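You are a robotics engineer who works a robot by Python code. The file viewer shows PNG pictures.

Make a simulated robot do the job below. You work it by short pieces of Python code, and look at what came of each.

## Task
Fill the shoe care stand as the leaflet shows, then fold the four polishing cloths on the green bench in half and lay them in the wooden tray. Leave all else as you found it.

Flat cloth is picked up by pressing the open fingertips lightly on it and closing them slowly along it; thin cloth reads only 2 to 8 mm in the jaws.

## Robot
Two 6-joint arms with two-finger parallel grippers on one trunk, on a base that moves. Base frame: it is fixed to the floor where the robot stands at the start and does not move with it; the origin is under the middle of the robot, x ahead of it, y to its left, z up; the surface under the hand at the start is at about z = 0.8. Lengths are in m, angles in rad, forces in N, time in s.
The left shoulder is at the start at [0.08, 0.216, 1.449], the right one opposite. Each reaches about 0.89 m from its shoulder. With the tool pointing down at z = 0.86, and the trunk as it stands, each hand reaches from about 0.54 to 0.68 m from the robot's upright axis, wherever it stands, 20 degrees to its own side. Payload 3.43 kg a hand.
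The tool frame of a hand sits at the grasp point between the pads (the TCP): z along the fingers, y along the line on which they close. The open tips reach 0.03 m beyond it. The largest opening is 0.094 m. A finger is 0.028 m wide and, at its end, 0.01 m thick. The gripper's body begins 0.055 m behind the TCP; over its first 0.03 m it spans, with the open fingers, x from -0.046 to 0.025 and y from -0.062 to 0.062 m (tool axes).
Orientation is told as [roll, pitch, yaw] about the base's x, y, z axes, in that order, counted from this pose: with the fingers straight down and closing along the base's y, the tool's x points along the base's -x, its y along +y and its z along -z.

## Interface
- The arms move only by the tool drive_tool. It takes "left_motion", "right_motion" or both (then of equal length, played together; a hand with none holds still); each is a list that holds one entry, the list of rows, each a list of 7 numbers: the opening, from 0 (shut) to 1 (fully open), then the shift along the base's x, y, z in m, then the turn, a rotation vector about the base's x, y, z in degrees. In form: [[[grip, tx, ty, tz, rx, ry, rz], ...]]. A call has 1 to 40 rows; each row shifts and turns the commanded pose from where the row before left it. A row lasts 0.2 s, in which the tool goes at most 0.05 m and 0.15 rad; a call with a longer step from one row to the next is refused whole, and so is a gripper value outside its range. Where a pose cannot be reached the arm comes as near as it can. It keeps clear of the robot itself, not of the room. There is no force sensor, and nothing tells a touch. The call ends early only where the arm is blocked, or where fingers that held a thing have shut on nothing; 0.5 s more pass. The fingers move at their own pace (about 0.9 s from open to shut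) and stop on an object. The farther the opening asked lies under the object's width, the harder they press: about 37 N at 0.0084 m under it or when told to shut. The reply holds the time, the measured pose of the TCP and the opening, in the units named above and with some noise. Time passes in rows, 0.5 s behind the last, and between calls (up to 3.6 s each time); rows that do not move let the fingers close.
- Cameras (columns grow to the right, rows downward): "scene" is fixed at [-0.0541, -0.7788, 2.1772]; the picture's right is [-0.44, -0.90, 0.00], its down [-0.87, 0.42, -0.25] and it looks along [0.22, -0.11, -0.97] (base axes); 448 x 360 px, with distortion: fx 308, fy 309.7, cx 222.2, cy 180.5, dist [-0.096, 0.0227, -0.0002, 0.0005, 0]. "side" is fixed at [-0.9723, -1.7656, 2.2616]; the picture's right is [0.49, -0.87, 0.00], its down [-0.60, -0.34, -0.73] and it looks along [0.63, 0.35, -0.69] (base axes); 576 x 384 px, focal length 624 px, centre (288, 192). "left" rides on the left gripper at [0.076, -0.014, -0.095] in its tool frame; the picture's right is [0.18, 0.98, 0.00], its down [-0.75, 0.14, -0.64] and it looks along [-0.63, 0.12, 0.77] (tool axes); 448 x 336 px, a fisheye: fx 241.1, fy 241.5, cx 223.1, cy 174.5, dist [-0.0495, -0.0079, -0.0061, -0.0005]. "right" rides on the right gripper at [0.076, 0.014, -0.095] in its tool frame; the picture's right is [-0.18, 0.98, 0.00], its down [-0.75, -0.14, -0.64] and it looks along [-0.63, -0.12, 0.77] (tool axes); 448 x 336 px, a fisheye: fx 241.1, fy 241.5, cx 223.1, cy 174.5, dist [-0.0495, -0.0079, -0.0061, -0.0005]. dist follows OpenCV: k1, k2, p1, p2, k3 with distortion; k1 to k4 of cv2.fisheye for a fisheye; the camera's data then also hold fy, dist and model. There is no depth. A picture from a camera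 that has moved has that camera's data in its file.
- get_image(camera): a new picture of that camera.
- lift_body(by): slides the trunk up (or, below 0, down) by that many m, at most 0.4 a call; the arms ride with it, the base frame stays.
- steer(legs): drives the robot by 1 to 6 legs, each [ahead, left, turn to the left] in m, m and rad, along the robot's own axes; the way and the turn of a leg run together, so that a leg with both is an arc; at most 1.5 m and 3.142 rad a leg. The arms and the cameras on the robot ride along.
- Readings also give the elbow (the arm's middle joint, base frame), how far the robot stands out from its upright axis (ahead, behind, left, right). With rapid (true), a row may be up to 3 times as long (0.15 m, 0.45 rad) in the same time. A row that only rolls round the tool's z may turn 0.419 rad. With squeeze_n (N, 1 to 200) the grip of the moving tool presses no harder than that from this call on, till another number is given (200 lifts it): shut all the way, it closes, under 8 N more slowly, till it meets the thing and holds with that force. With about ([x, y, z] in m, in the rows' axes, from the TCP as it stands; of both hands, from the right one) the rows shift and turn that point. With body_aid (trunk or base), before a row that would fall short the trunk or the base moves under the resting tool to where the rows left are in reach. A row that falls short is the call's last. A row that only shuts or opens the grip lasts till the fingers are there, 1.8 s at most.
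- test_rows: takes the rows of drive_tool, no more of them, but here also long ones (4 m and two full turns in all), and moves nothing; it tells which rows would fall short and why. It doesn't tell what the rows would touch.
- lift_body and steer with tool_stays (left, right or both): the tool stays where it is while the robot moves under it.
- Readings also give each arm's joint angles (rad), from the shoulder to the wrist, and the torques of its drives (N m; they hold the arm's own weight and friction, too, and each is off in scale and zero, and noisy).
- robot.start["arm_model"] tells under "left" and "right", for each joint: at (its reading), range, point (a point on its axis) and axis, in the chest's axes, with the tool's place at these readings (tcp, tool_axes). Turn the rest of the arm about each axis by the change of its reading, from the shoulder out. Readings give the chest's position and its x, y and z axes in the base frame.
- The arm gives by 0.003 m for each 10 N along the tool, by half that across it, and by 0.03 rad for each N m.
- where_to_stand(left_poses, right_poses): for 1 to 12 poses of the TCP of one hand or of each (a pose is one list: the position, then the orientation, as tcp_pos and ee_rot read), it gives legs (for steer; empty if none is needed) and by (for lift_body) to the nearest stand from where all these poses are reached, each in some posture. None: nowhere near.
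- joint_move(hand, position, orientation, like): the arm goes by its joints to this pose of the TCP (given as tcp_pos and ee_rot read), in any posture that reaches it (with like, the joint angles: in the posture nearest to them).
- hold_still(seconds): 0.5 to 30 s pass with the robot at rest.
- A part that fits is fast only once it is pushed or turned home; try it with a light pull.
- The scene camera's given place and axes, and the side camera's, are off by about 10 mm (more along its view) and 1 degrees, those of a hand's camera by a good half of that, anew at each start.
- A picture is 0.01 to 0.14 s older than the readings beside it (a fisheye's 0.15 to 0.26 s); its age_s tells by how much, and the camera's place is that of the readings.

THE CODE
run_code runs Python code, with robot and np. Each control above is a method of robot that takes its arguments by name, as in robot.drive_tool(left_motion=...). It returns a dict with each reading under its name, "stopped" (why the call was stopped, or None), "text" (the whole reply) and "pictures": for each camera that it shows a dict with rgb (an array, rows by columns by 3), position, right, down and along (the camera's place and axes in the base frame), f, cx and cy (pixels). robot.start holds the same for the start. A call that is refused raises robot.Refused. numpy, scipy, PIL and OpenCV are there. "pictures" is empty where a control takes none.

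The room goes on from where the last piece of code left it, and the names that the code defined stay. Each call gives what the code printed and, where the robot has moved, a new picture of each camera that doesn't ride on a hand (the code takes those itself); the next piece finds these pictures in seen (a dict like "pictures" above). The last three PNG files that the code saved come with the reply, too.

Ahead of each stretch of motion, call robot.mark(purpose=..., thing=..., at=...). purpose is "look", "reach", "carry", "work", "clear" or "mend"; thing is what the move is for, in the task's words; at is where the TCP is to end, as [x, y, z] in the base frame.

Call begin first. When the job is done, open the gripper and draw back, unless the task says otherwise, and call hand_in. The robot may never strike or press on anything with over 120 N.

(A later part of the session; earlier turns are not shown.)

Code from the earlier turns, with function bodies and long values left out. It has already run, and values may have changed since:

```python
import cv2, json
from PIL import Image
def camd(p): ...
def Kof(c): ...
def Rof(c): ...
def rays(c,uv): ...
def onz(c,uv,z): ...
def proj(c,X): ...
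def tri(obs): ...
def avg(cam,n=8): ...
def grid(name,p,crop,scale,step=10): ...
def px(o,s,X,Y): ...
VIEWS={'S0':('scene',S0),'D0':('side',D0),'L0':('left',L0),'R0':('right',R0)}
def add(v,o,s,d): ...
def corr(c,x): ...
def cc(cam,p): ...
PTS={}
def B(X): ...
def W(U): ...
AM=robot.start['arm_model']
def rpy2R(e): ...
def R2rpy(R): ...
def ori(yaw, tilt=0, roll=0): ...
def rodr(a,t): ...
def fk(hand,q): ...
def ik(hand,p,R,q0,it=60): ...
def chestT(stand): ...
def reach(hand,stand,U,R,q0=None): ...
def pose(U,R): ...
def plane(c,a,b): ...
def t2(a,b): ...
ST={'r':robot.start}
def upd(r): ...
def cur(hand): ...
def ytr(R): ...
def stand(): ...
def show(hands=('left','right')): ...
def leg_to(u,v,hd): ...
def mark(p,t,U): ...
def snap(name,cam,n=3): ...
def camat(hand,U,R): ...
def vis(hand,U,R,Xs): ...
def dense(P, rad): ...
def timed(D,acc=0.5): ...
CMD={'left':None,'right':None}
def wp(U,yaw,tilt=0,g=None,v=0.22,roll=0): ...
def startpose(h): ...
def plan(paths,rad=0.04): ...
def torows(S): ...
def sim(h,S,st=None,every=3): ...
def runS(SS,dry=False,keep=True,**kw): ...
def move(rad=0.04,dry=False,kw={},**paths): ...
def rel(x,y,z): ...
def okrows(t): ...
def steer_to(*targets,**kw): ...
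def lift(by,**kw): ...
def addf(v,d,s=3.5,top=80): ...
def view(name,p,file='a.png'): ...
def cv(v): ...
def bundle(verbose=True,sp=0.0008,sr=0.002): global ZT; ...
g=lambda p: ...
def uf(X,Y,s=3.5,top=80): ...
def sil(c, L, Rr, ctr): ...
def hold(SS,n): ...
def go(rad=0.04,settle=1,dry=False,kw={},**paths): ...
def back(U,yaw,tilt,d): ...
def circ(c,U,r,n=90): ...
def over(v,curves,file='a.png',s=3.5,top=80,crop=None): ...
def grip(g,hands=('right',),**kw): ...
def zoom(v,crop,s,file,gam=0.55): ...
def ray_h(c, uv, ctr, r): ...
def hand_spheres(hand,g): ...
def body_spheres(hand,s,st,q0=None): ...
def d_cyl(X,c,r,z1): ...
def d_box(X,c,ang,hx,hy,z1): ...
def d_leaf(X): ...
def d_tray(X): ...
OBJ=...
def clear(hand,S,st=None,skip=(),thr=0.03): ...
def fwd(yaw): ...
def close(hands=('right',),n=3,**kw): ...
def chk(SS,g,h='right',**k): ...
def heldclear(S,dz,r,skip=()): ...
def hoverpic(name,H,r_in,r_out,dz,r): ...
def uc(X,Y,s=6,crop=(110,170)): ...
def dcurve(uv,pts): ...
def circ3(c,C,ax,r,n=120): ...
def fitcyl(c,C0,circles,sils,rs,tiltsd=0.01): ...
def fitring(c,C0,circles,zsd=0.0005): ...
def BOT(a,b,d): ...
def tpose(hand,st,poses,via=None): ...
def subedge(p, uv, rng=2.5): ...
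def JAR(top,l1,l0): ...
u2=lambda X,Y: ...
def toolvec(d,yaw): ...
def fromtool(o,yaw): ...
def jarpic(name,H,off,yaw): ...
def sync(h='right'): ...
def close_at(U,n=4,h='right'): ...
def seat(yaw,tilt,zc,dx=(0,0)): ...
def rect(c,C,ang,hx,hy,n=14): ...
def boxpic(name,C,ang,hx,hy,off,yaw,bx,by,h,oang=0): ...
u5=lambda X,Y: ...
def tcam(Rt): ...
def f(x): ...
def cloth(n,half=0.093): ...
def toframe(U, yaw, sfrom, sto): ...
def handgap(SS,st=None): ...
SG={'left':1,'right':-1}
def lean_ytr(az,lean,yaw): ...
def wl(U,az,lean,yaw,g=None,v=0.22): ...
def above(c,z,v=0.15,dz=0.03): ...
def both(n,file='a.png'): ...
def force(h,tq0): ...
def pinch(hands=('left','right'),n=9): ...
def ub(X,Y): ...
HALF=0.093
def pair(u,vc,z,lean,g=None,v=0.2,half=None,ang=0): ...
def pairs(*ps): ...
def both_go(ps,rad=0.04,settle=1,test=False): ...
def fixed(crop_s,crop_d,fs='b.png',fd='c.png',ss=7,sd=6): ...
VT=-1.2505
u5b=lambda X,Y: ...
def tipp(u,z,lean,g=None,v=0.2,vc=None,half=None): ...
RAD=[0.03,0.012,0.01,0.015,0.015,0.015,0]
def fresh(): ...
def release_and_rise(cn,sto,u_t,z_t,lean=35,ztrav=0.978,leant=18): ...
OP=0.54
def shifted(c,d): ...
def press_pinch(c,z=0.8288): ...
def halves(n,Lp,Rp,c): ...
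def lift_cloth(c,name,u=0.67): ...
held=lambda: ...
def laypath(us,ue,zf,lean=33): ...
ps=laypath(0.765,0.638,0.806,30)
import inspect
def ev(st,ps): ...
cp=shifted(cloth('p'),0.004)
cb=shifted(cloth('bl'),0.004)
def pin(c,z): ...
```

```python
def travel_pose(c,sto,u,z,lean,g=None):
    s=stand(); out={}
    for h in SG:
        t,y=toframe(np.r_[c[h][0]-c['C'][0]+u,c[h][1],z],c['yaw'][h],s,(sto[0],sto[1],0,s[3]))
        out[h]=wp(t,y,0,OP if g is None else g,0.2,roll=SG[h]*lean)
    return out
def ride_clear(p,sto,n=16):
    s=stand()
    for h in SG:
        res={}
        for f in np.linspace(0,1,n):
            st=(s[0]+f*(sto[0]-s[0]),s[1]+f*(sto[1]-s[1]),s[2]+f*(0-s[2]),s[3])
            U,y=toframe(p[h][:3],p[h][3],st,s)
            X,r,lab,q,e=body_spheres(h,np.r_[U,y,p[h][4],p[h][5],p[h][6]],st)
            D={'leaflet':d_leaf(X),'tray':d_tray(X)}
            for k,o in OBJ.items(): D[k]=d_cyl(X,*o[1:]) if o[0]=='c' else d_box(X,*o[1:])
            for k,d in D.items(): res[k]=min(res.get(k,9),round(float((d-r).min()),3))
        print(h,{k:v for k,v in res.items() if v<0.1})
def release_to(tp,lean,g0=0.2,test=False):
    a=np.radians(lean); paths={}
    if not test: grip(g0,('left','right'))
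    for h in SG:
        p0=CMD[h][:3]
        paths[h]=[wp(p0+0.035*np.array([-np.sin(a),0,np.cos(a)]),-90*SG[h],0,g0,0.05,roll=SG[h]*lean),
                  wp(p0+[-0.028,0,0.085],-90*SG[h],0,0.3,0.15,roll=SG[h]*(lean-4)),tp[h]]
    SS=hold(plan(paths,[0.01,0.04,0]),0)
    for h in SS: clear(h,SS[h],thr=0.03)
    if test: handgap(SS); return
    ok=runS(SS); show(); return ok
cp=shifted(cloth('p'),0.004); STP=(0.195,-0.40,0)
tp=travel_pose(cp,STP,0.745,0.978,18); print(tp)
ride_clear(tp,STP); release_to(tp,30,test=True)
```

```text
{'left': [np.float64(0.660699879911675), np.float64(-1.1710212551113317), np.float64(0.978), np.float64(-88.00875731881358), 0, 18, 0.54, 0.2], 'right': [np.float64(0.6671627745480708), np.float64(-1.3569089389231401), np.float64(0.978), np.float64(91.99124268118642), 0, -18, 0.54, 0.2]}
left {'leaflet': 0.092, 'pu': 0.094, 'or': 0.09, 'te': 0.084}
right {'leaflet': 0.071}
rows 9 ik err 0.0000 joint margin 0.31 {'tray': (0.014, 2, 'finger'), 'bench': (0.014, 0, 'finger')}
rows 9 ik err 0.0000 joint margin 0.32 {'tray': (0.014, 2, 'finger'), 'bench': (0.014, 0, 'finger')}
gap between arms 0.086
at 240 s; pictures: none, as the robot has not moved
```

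```python
mark('clear','orange polishing cloth',tp['right'][:3])
release_to(tp,30)
both('o_rel')
fixed((280,100,390,195),(300,190,480,350),ss=10,sd=7)
```

```text
t 240.9 stand [ 0.1143 -1.2681  0.4202  1.4194]
  left [ 0.6228 -1.1562  0.844 ] [-90.01   0.29  30.08] grip 0.0182 q [-0.314, -0.031, 0.0, 1.609, -0.168, -1.077, -1.222] tq [-0.49, 7.51, 0.66, 8.52, -0.22, 0.65, -0.02]
  right [ 0.6238 -1.3422  0.8442] [ 89.96  -0.23 -29.97] grip 0.0192 q [-0.403, 0.0, 0.0, 1.576, -0.23, -1.101, -1.107] tq [0.36, 8.62, -0.26, 7.19, -0.33, 0.53, -0.1]
rows 9 ik err 0.0000 joint margin 0.31 {'tray': (0.008, 1, 'finger'), 'bench': (0.01, 0, 'finger')}
rows 9 ik err 0.0000 joint margin 0.32 {'tray': (0.008, 1, 'finger'), 'bench': (0.01, 0, 'finger')}
t 243.3 stand [ 0.1143 -1.2682  0.4202  1.4194]
  left [ 0.6608 -1.1695  0.9781] [-88.23   0.11  18.11] grip 0.0502 q [-0.293, 0.227, 0.0, 1.773, -0.096, -1.698, -1.279] tq [-1.12, 10.37, 0.76, 8.79, -0.13, 0.41, 0.01]
  right [ 0.6679 -1.356   0.9778] [ 91.96   0.11 -17.88] grip 0.0512 q [-0.288, 0.243, 0.0, 1.751, -0.079, -1.689, -1.33] tq [0.31, 12.52, -0.18, 6.97, -0.21, 0.41, -0.07]
at 243 s; pictures: scene, side, a.png, b.png, c.png
```

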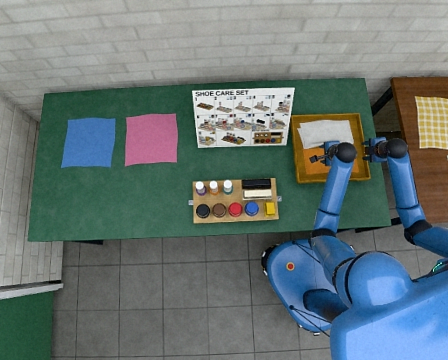

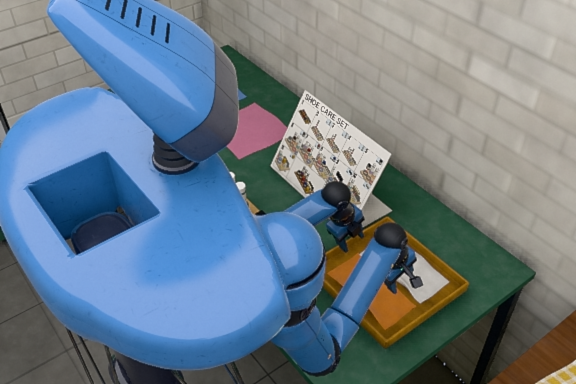

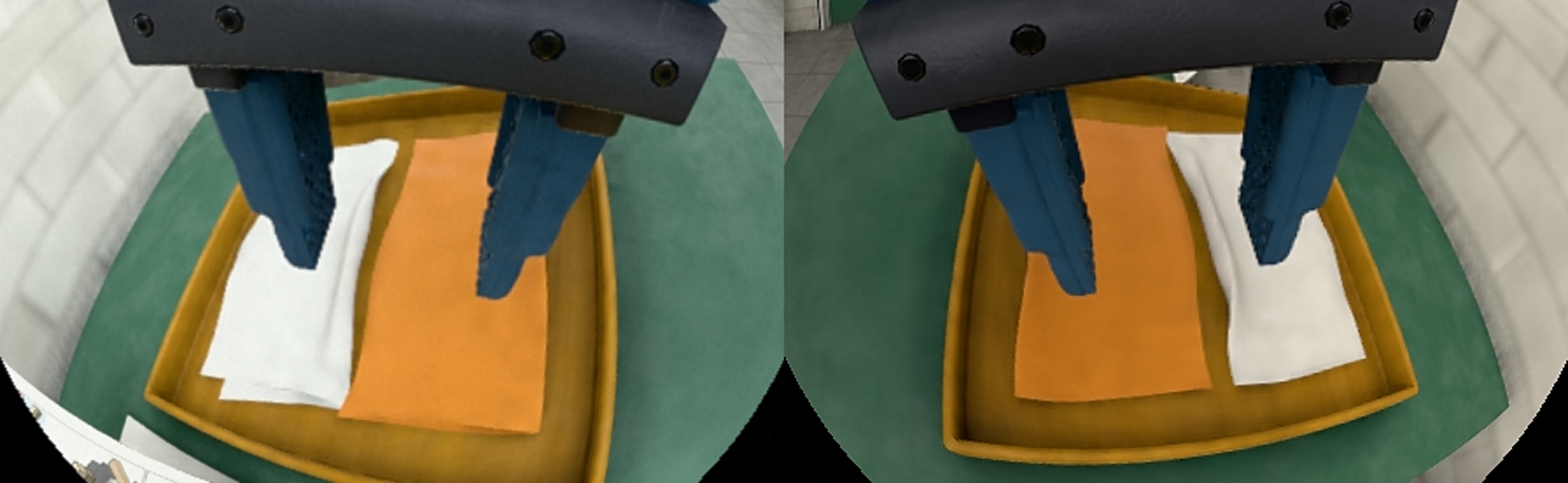

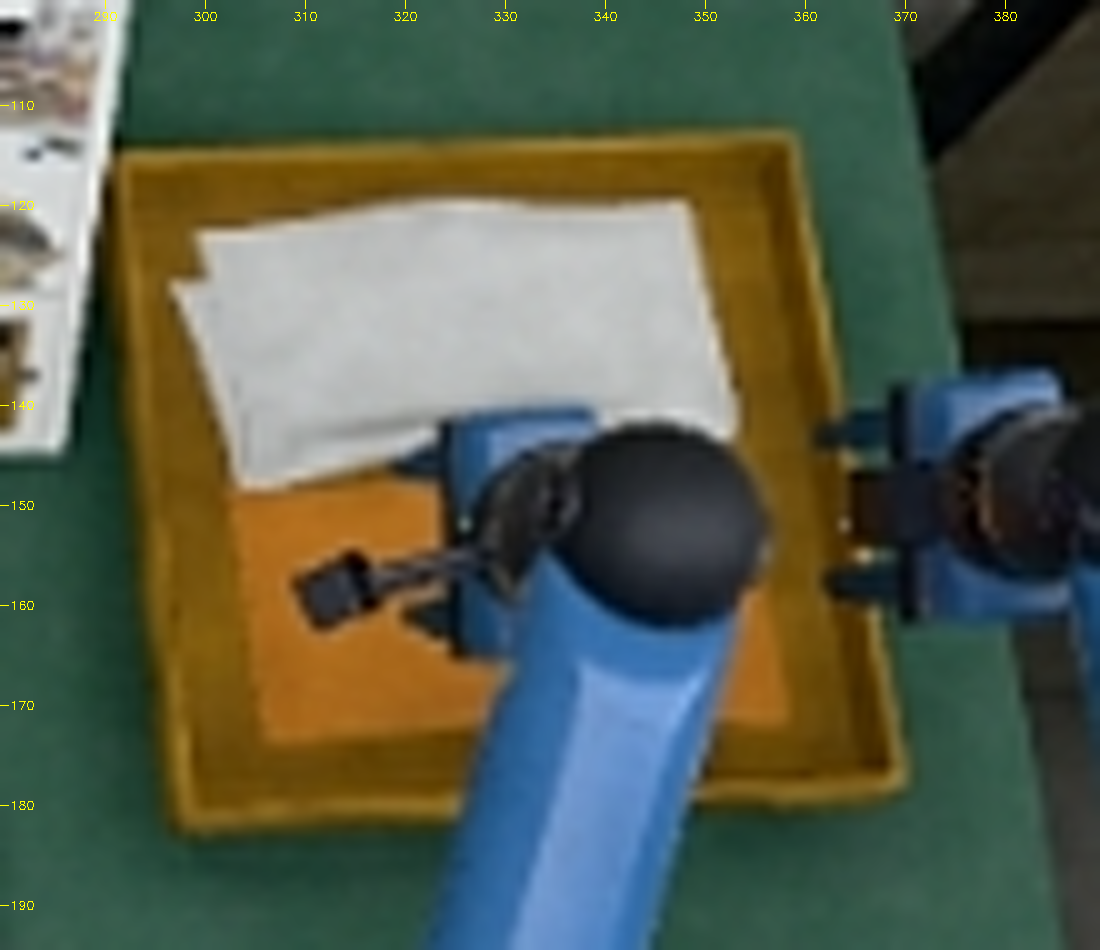

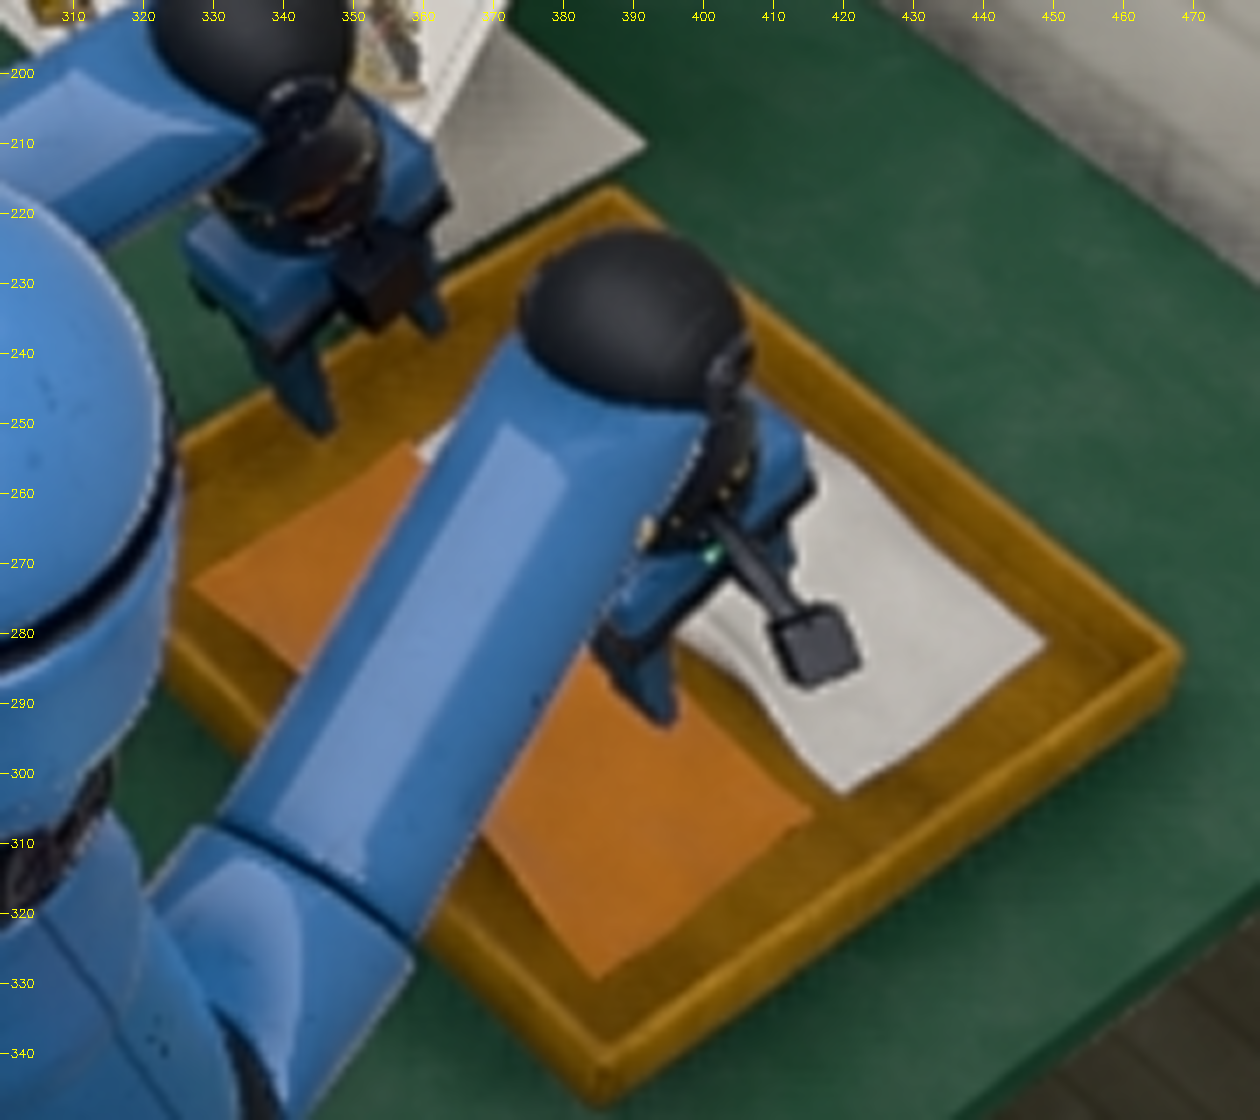

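```python
mark('reach','pink polishing cloth',np.r_[cp['right'],0.8288])
r=steer_to(STP); print(r['stopped']); show()
if not r['stopped']:
    r=lift(1.35-stand()[3]); print(r['stopped']); show()
fresh()
both('p0')
fixed((50,95,200,185),None,ss=8)
```

```text
None
t 248.3 stand [ 0.1952 -0.3995  0.053   1.4194]
  left [ 0.7422 -0.3039  0.9782] [-88.63   0.11  18.11] grip 0.0502 q [-0.293, 0.227, 0.0, 1.773, -0.096, -1.698, -1.279] tq [-0.78, 11.14, 0.6, 8.48, -0.22, 0.31, 0.02]
  right [ 0.7484 -0.4907  0.9783] [ 91.56   0.17 -17.93] grip 0.0512 q [-0.288, 0.243, 0.0, 1.752, -0.079, -1.691, -1.332] tq [0.49, 12.74, -0.3, 6.83, -0.04, 0.36, -0.13]
None
t 249.7 stand [ 0.1953 -0.3978  0.0635  1.3502]
  left [ 0.7429 -0.3024  0.9089] [-88.52   0.11  18.11] grip 0.0502 q [-0.293, 0.227, 0.0, 1.772, -0.096, -1.696, -1.279] tq [-0.9, 10.64, 0.71, 8.5, -0.12, 0.4, 0.04]
  right [ 0.7492 -0.4896  0.9099] [ 91.68   0.11 -17.99] grip 0.0512 q [-0.286, 0.244, 0.0, 1.752, -0.079, -1.693, -1.332] tq [0.42, 12.54, -0.28, 6.48, -0.13, 0.4, -0.09]
left moved since reading [-0.0003 -0.0009 -0.0002]
right moved since reading [-0.     -0.0002  0.0003]
at 250 s; pictures: scene, side, a.png, b.png
```

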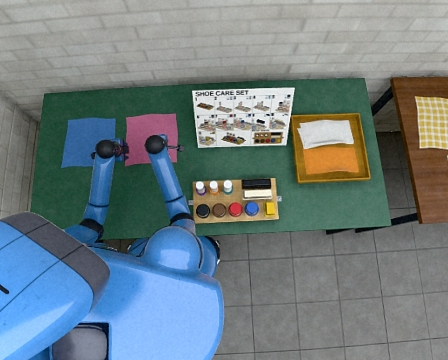

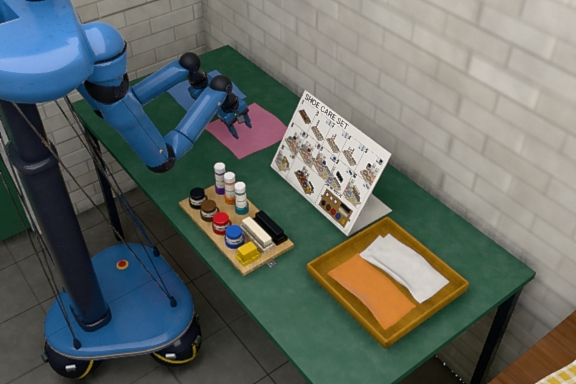

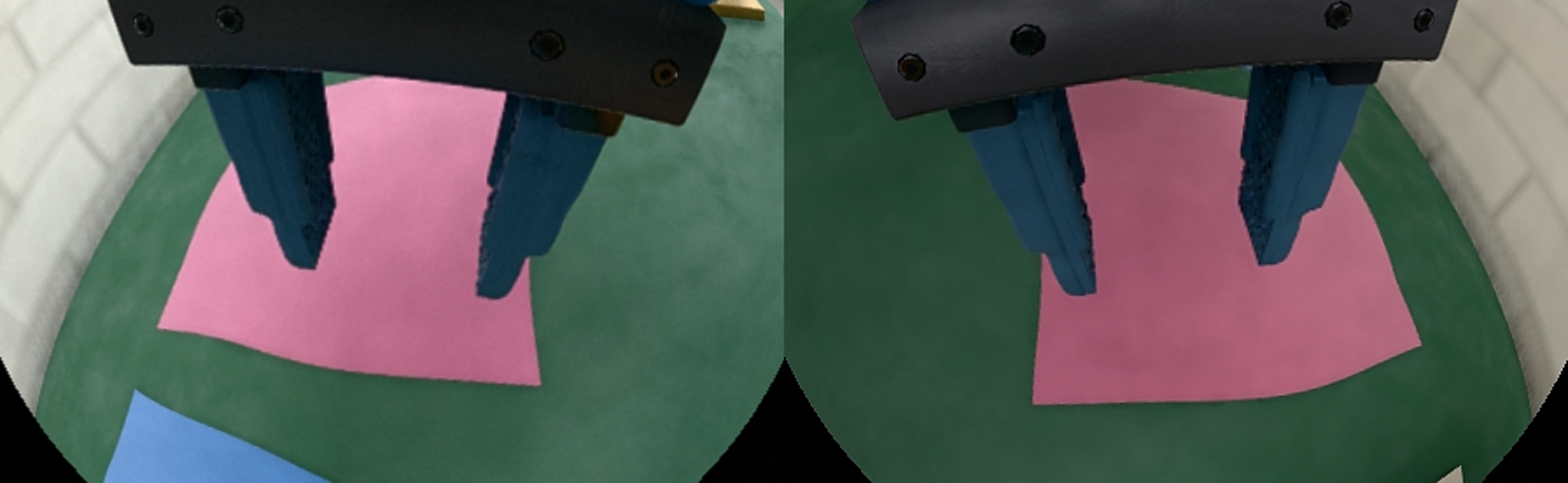

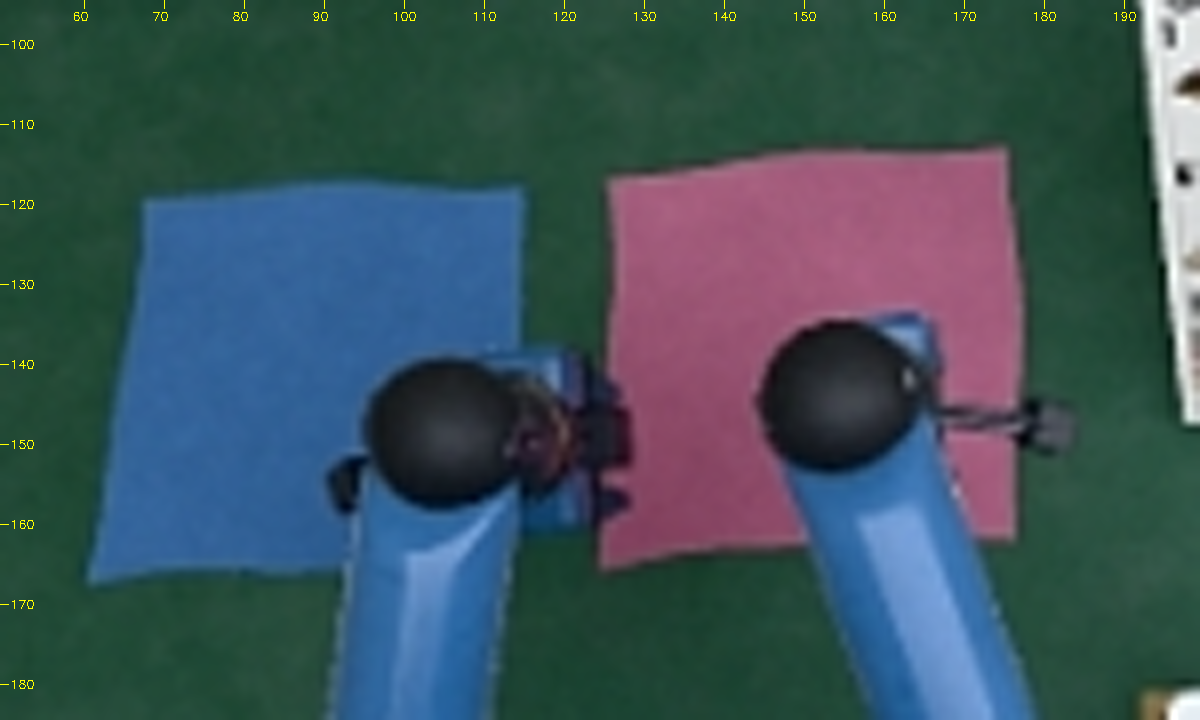

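```python
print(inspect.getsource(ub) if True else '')
for v,pts in [('Lp0',[(158,328),(541,385),(300,361)]),('Rp0',[(1033,404),(1421,345),(1260,398)])]:
    print(v,B(onz(cv(v),[ub(*p) for p in pts],0.801)).round(4))
for k in ['FL','NL','NR','FR']: print(k,B(PTS['t_p'+k]).round(4))
print(cp)
print({h:B(ST['r'][h+'_elbow']).round(3) for h in SG if h+'_elbow' in ST['r']}, [k for k in ST['r']])
```

```text
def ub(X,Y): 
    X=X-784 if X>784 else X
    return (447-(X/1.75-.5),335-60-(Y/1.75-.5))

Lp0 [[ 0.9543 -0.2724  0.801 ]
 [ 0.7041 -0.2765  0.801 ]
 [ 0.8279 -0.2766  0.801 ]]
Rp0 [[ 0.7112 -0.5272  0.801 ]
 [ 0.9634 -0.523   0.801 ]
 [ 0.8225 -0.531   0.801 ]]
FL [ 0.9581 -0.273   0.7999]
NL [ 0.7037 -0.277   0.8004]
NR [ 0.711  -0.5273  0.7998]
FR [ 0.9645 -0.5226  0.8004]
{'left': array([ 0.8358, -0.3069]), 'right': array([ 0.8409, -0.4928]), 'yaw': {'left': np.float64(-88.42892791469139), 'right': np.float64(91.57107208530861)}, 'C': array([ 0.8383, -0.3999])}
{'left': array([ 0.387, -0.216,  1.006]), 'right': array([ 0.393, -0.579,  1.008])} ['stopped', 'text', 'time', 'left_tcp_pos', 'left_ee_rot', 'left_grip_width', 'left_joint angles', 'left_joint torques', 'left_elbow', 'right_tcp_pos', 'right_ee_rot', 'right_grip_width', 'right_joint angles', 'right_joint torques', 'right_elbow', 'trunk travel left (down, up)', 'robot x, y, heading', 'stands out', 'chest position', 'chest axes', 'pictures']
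at 250 s; pictures: none, as the robot has not moved
```

```python
A=above(cp,0.838)
SS=hold(plan(A,0.02),0)
for h in SS: clear(h,SS[h],thr=0.05)
handgap(SS)
go(**A,rad=0.02,settle=0)
both('p1')
```

```text
rows 6 ik err 0.0000 joint margin 0.29 {'bench': (0.007, 6, 'finger')}
rows 6 ik err 0.0000 joint margin 0.30 {'leaflet': (0.026, 6, 'cam'), 'bench': (0.007, 6, 'finger')}
gap between arms 0.086
t 251.4 stand [ 0.1954 -0.3978  0.0635  1.3502]
  left [ 0.835  -0.3059  0.8377] [-88.63  -0.17   0.23] grip 0.0502 q [-0.22, 0.681, 0.0, 0.852, -0.003, -1.529, -1.326] tq [-0.94, 16.65, 0.43, 8.45, -0.09, -0.08, -0.01]
  right [ 0.8401 -0.4925  0.837 ] [91.56 -0.    0.  ] grip 0.0512 q [-0.209, 0.702, 0.0, 0.812, -0.002, -1.513, -1.388] tq [0.44, 19.32, -0.19, 6.75, -0.08, -0.06, -0.08]
at 251 s; pictures: scene, side, a.png
```

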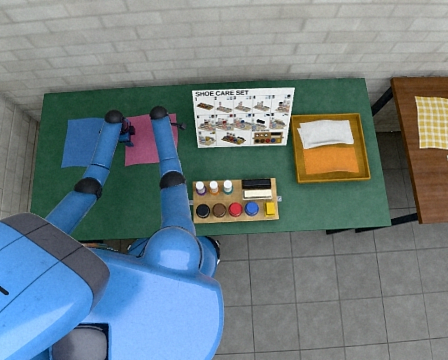

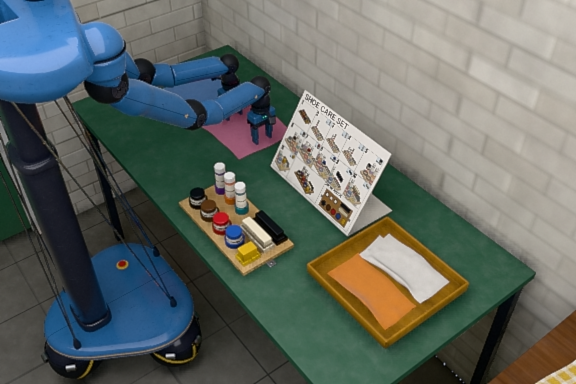

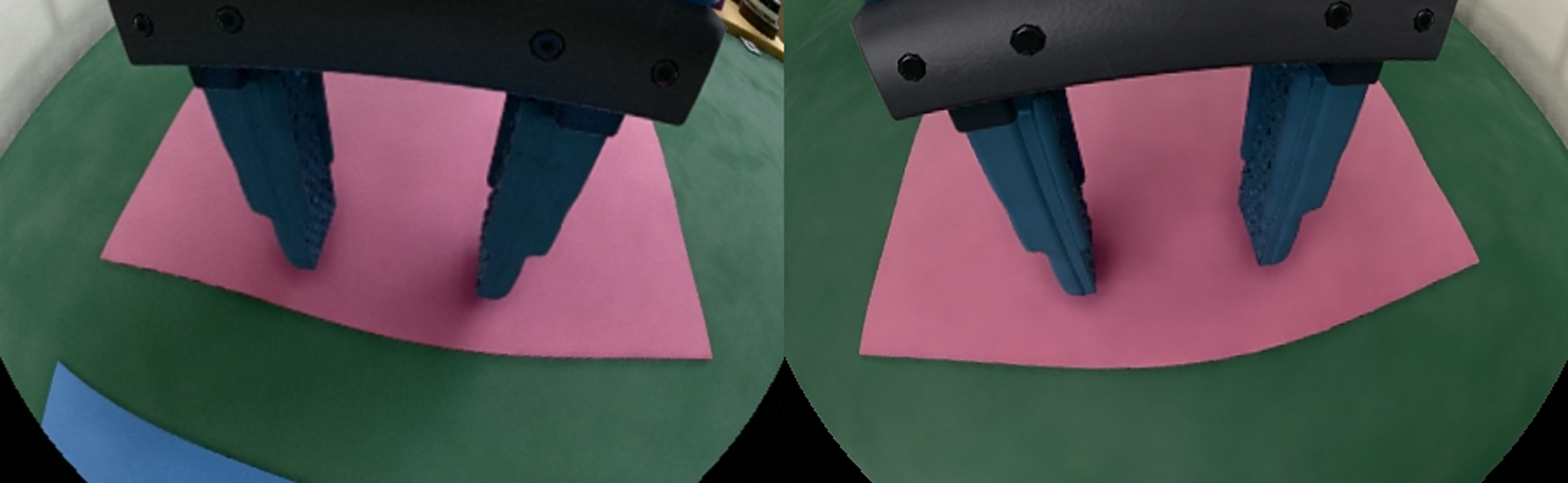

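```python
halves('p1',[(101,259),(712,358)],[(860,353),(1479,261)],cp)
for h in SG:
    for k in ['Lo1','Ro1','Lo2','Ro2']: pass
print([k for k in VIEWS if k[0] in 'LR'][-20:])
```

```text
Lp1 along [ 0.1197 -0.1273] across [0.0309 0.0333]
Rp1 along [-0.1282  0.1228] across [-0.0314 -0.0341]
['L55', 'R55', 'L56', 'R56', 'L57', 'R57', 'L58', 'R58', 'L59', 'R59', 'L60', 'R60', 'L61', 'R61', 'Lo_rel', 'Ro_rel', 'Lp0', 'Rp0', 'Lp1', 'Rp1']
at 251 s; pictures: none, as the robot has not moved
```

```python
TQ0={h:np.array(ST['r'][h+'_joint torques']) for h in SG}
mark('work','pink polishing cloth',np.r_[cp['right'],0.8288])
press_pinch(cp)
both('p2'); print(held())
```

```text
t 258.5 stand [ 0.194  -0.3976  0.0635  1.3502]
  left [ 0.8365 -0.3078  0.8315] [-88.52  -0.     0.23] grip 0.0023 q [-0.222, 0.7, 0.0, 0.796, 0.0, -1.492, -1.325] tq [-0.7, 15.55, 0.51, 6.74, -0.01, 0.14, 0.0]
  right [ 0.8416 -0.4924  0.8318] [91.45 -0.   -0.11] grip 0.0023 q [-0.209, 0.719, 0.0, 0.763, -0.002, -1.48, -1.386] tq [1.14, 16.6, -0.28, 4.68, -0.3, -0.27, -0.05]
{'left': 2.7, 'right': 5.1}
True
at 259 s; pictures: scene, side, a.png
```

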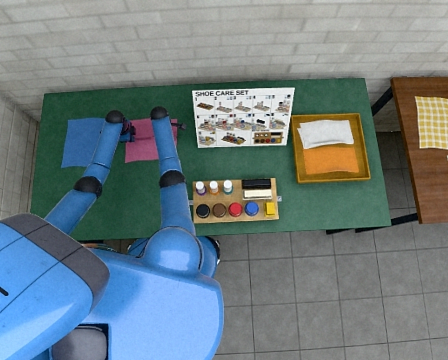

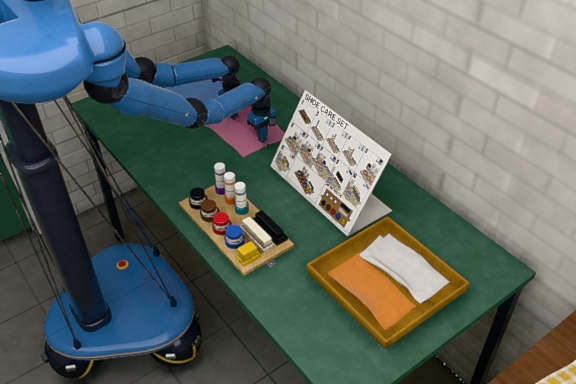

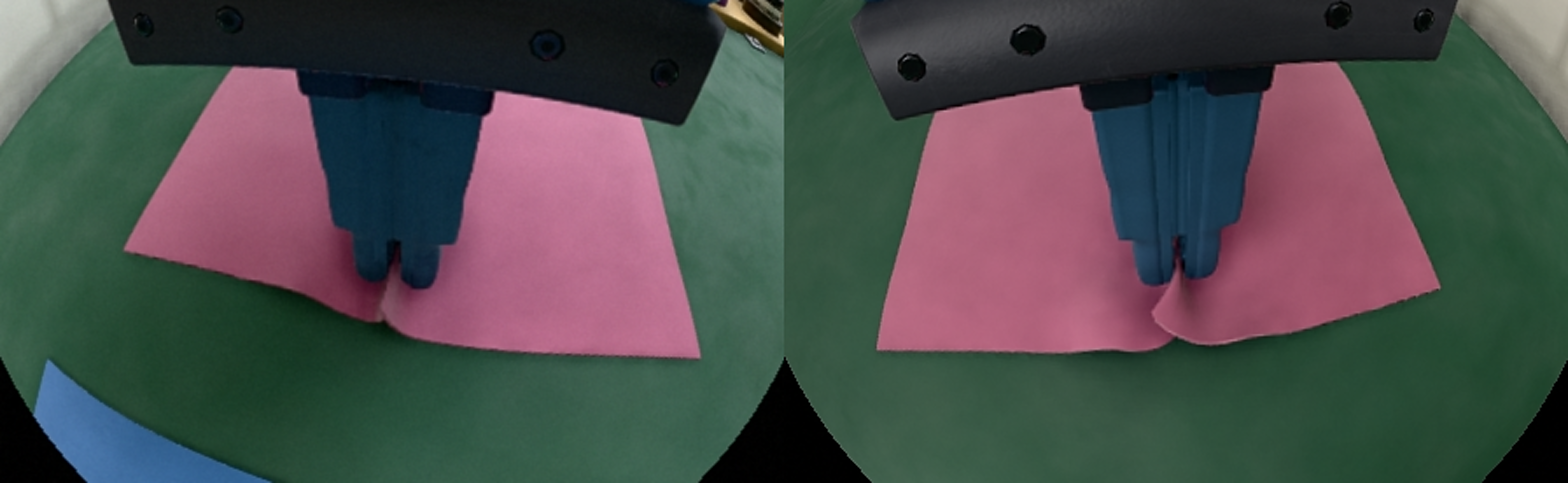

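```python
halves('p2',[(124,250),(701,358)],[(877,349),(1440,288)],cp)
s=stand(); STT=(0.11,VT,0)
# lane pose: u 0.67 while passing the stand and leaflet
for ul in (0.72,0.74):
    lp=pair(ul,s[1],0.988,25,g=0); print(ul); ride_clear(lp,STT)
a0=cp['yaw']['right']-90
both_go([pair(*cp['C'],0.85,0,v=0.04,ang=a0),pair(*cp['C'],0.95,8,v=0.09,ang=a0*0.5),pair(0.73,s[1],0.988,25,v=0.14)],[0.005,0.04,0],test=True)
```

```text
Lp2 along [ 0.1032 -0.1155] across [0.0257 0.0342]
Rp2 along [-0.1136  0.0907] across [-0.0306 -0.0397]
0.72
left {'pu': 0.096, 'or': 0.095, 'te': 0.094}
right {'te': 0.098, 'jk': 0.093, 'jbr': 0.097}
0.74
left {'te': 0.099}
right {'leaflet': 0.099, 'jk': 0.091, 'jbr': 0.095, 'jr': 0.098}
rows 14 ik err 0.0000 joint margin 0.17 {'bench': (-0.002, 0, 'finger')}
rows 14 ik err 0.0000 joint margin 0.17 {'leaflet': (0.025, 0, 'cam'), 'bench': (-0.002, 0, 'finger')}
gap between arms 0.086
every row is in reach
at 259 s; pictures: scene, side
```

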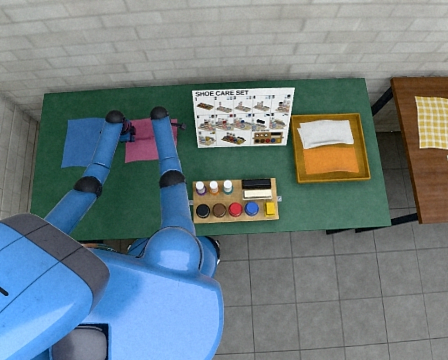

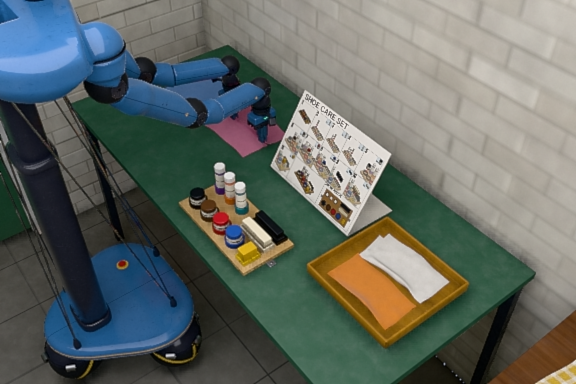

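```python
rows=[]
for n in ['56','57','58','59']:
    rows.append(np.hstack([VIEWS[v+n][1]['rgb'][::-1,::-1][60:] for v in 'LR']))
    print(n,B(VIEWS['L'+n][1]['position']).round(3))
Image.fromarray(np.vstack(rows)).save('a.png')
both('p2b','b.png')
Image.fromarray(cv2.resize(np.hstack([avg(h,4)['rgb'][::-1,::-1][150:290,90:400] for h in SG]).astype(np.uint8),None,fx=2.6,fy=2.6,interpolation=cv2.INTER_CUBIC)).save('c.png')
```

```text
56 [ 0.509 -1.068  1.064]
57 [0.532 0.08  0.933]
58 [0.531 0.079 0.927]
59 [0.616 0.071 1.068]
at 259 s; pictures: a.png, b.png, c.png
```

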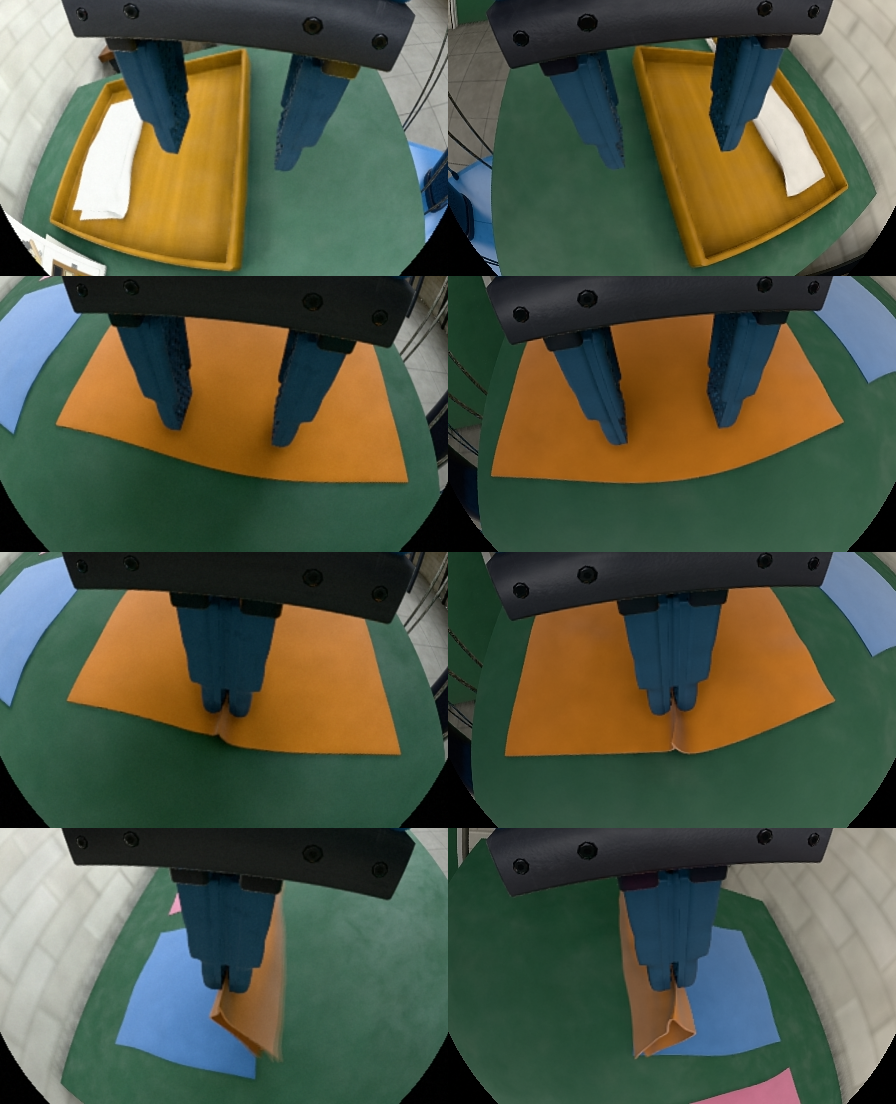

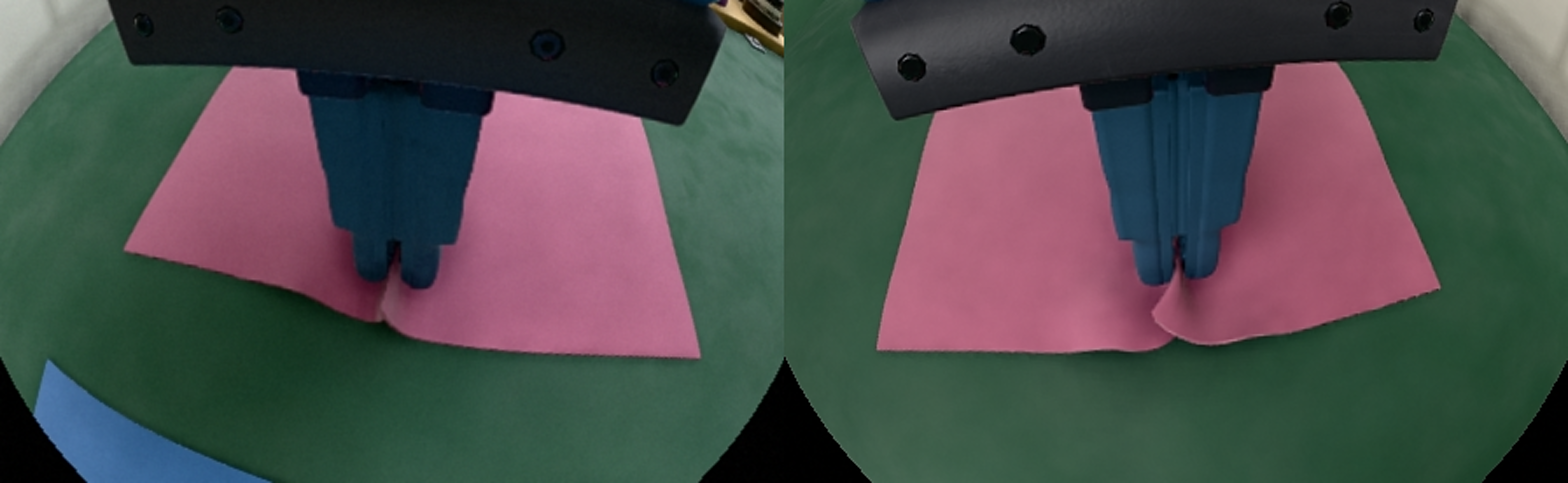

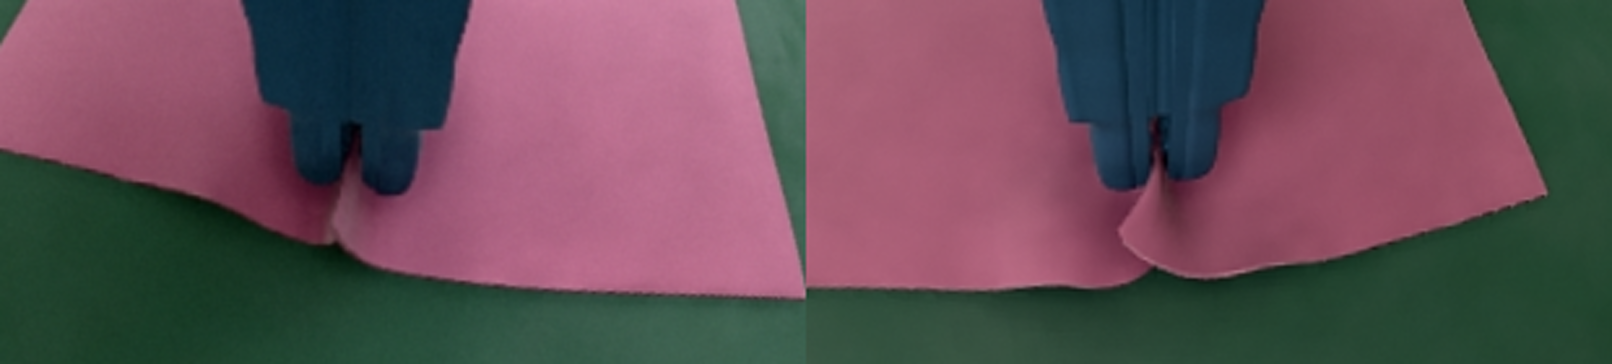

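```python
lift_cloth(cp,'pink polishing cloth',u=0.73)
print(held())
both('p3')
fixed(None,(170,60,330,200),sd=7)
```

```text
t 261.8 stand [ 0.1959 -0.3979  0.0635  1.3501]
  left [ 0.7307 -0.3052  0.9879] [-89.95   0.17  24.98] grip 0.0023 q [-0.321, 0.225, 0.0, 2.019, -0.134, -1.824, -1.311] tq [-0.38, 10.62, 0.65, 7.62, -0.41, 0.39, -0.06]
  right [ 0.7308 -0.4904  0.9877] [ 89.96  -0.11 -24.69] grip 0.0023 q [-0.321, 0.227, 0.0, 2.016, -0.14, -1.831, -1.311] tq [0.64, 12.36, -0.22, 5.99, -0.54, 0.31, -0.07]
True
at 263 s; pictures: scene, side, a.png, c.png
```

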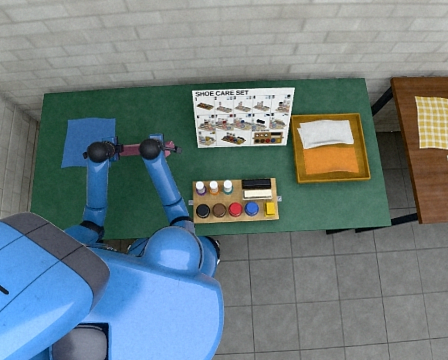

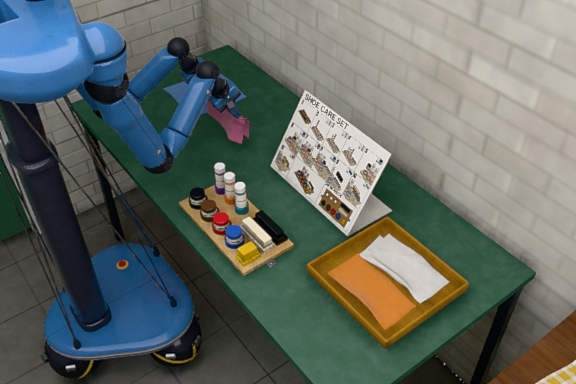

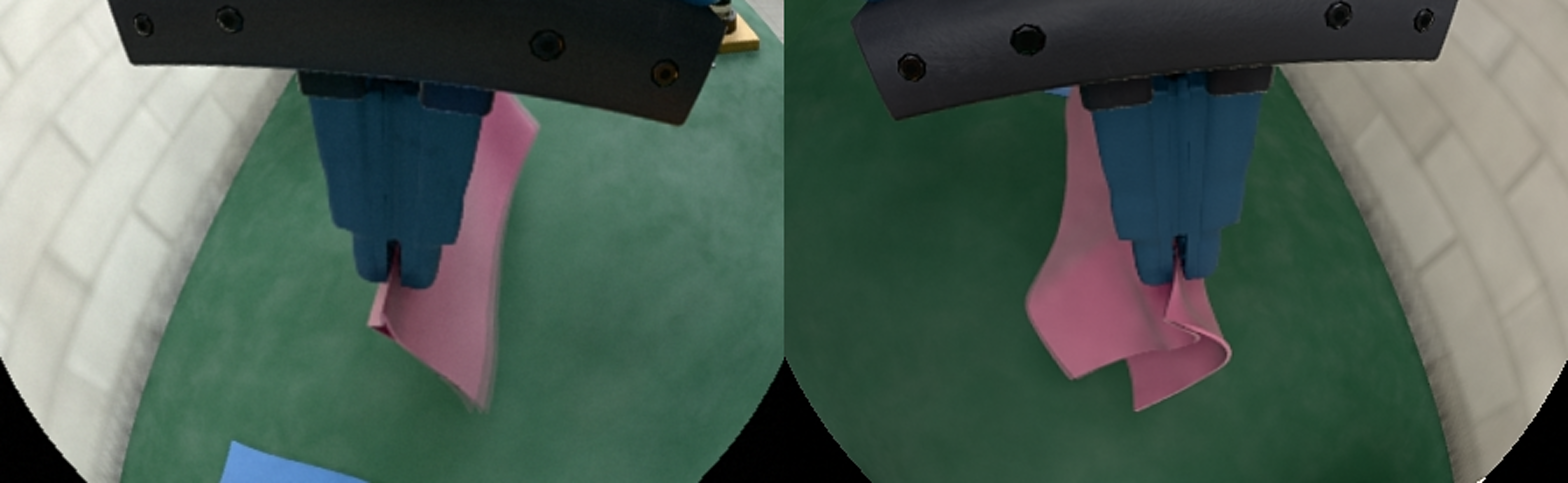

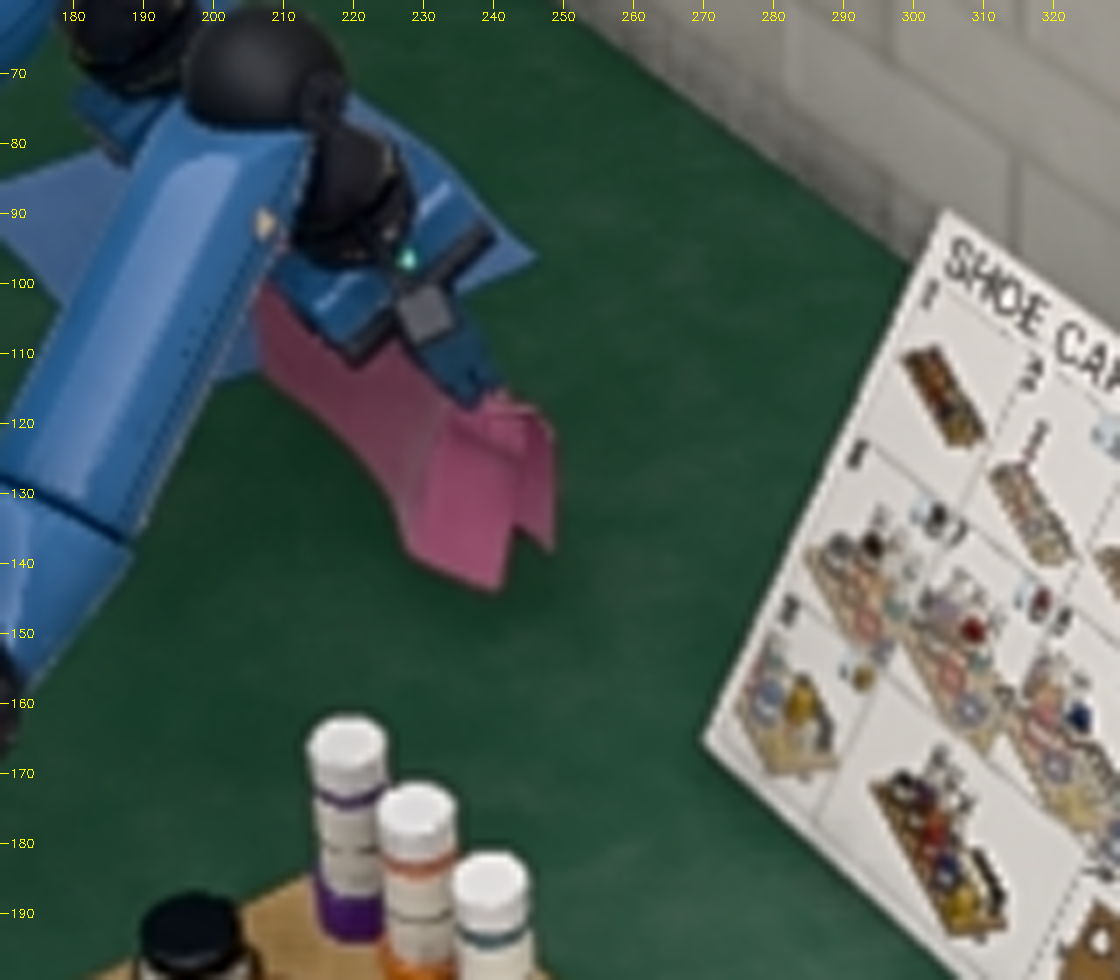

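```python
mark('carry','pink polishing cloth',[0.736,VT-0.093,0.851])
r=steer_to(STT); print(r['stopped']); show(); fresh(); print(held())
both('p4')
fixed((280,100,390,195),(300,190,480,350),ss=10,sd=7)
```

```text
None
t 268.4 stand [ 0.1105 -1.2584  0.2456  1.3502]
  left [ 0.645  -1.1641  0.988 ] [-89.84   0.29  24.98] grip 0.0023 q [-0.321, 0.225, 0.0, 2.019, -0.134, -1.824, -1.311] tq [-0.3, 10.16, 0.54, 7.94, -0.3, 0.44, 0.02]
  right [ 0.6458 -1.3494  0.9879] [ 90.07  -0.11 -24.69] grip 0.0023 q [-0.321, 0.229, 0.0, 2.016, -0.14, -1.831, -1.311] tq [1.01, 12.32, -0.26, 6.14, -0.53, 0.38, -0.11]
left moved since reading [-0.0002 -0.001  -0.0002]
right moved since reading [-0.0001 -0.0005  0.0001]
True
at 269 s; pictures: scene, side, a.png, b.png, c.png
```

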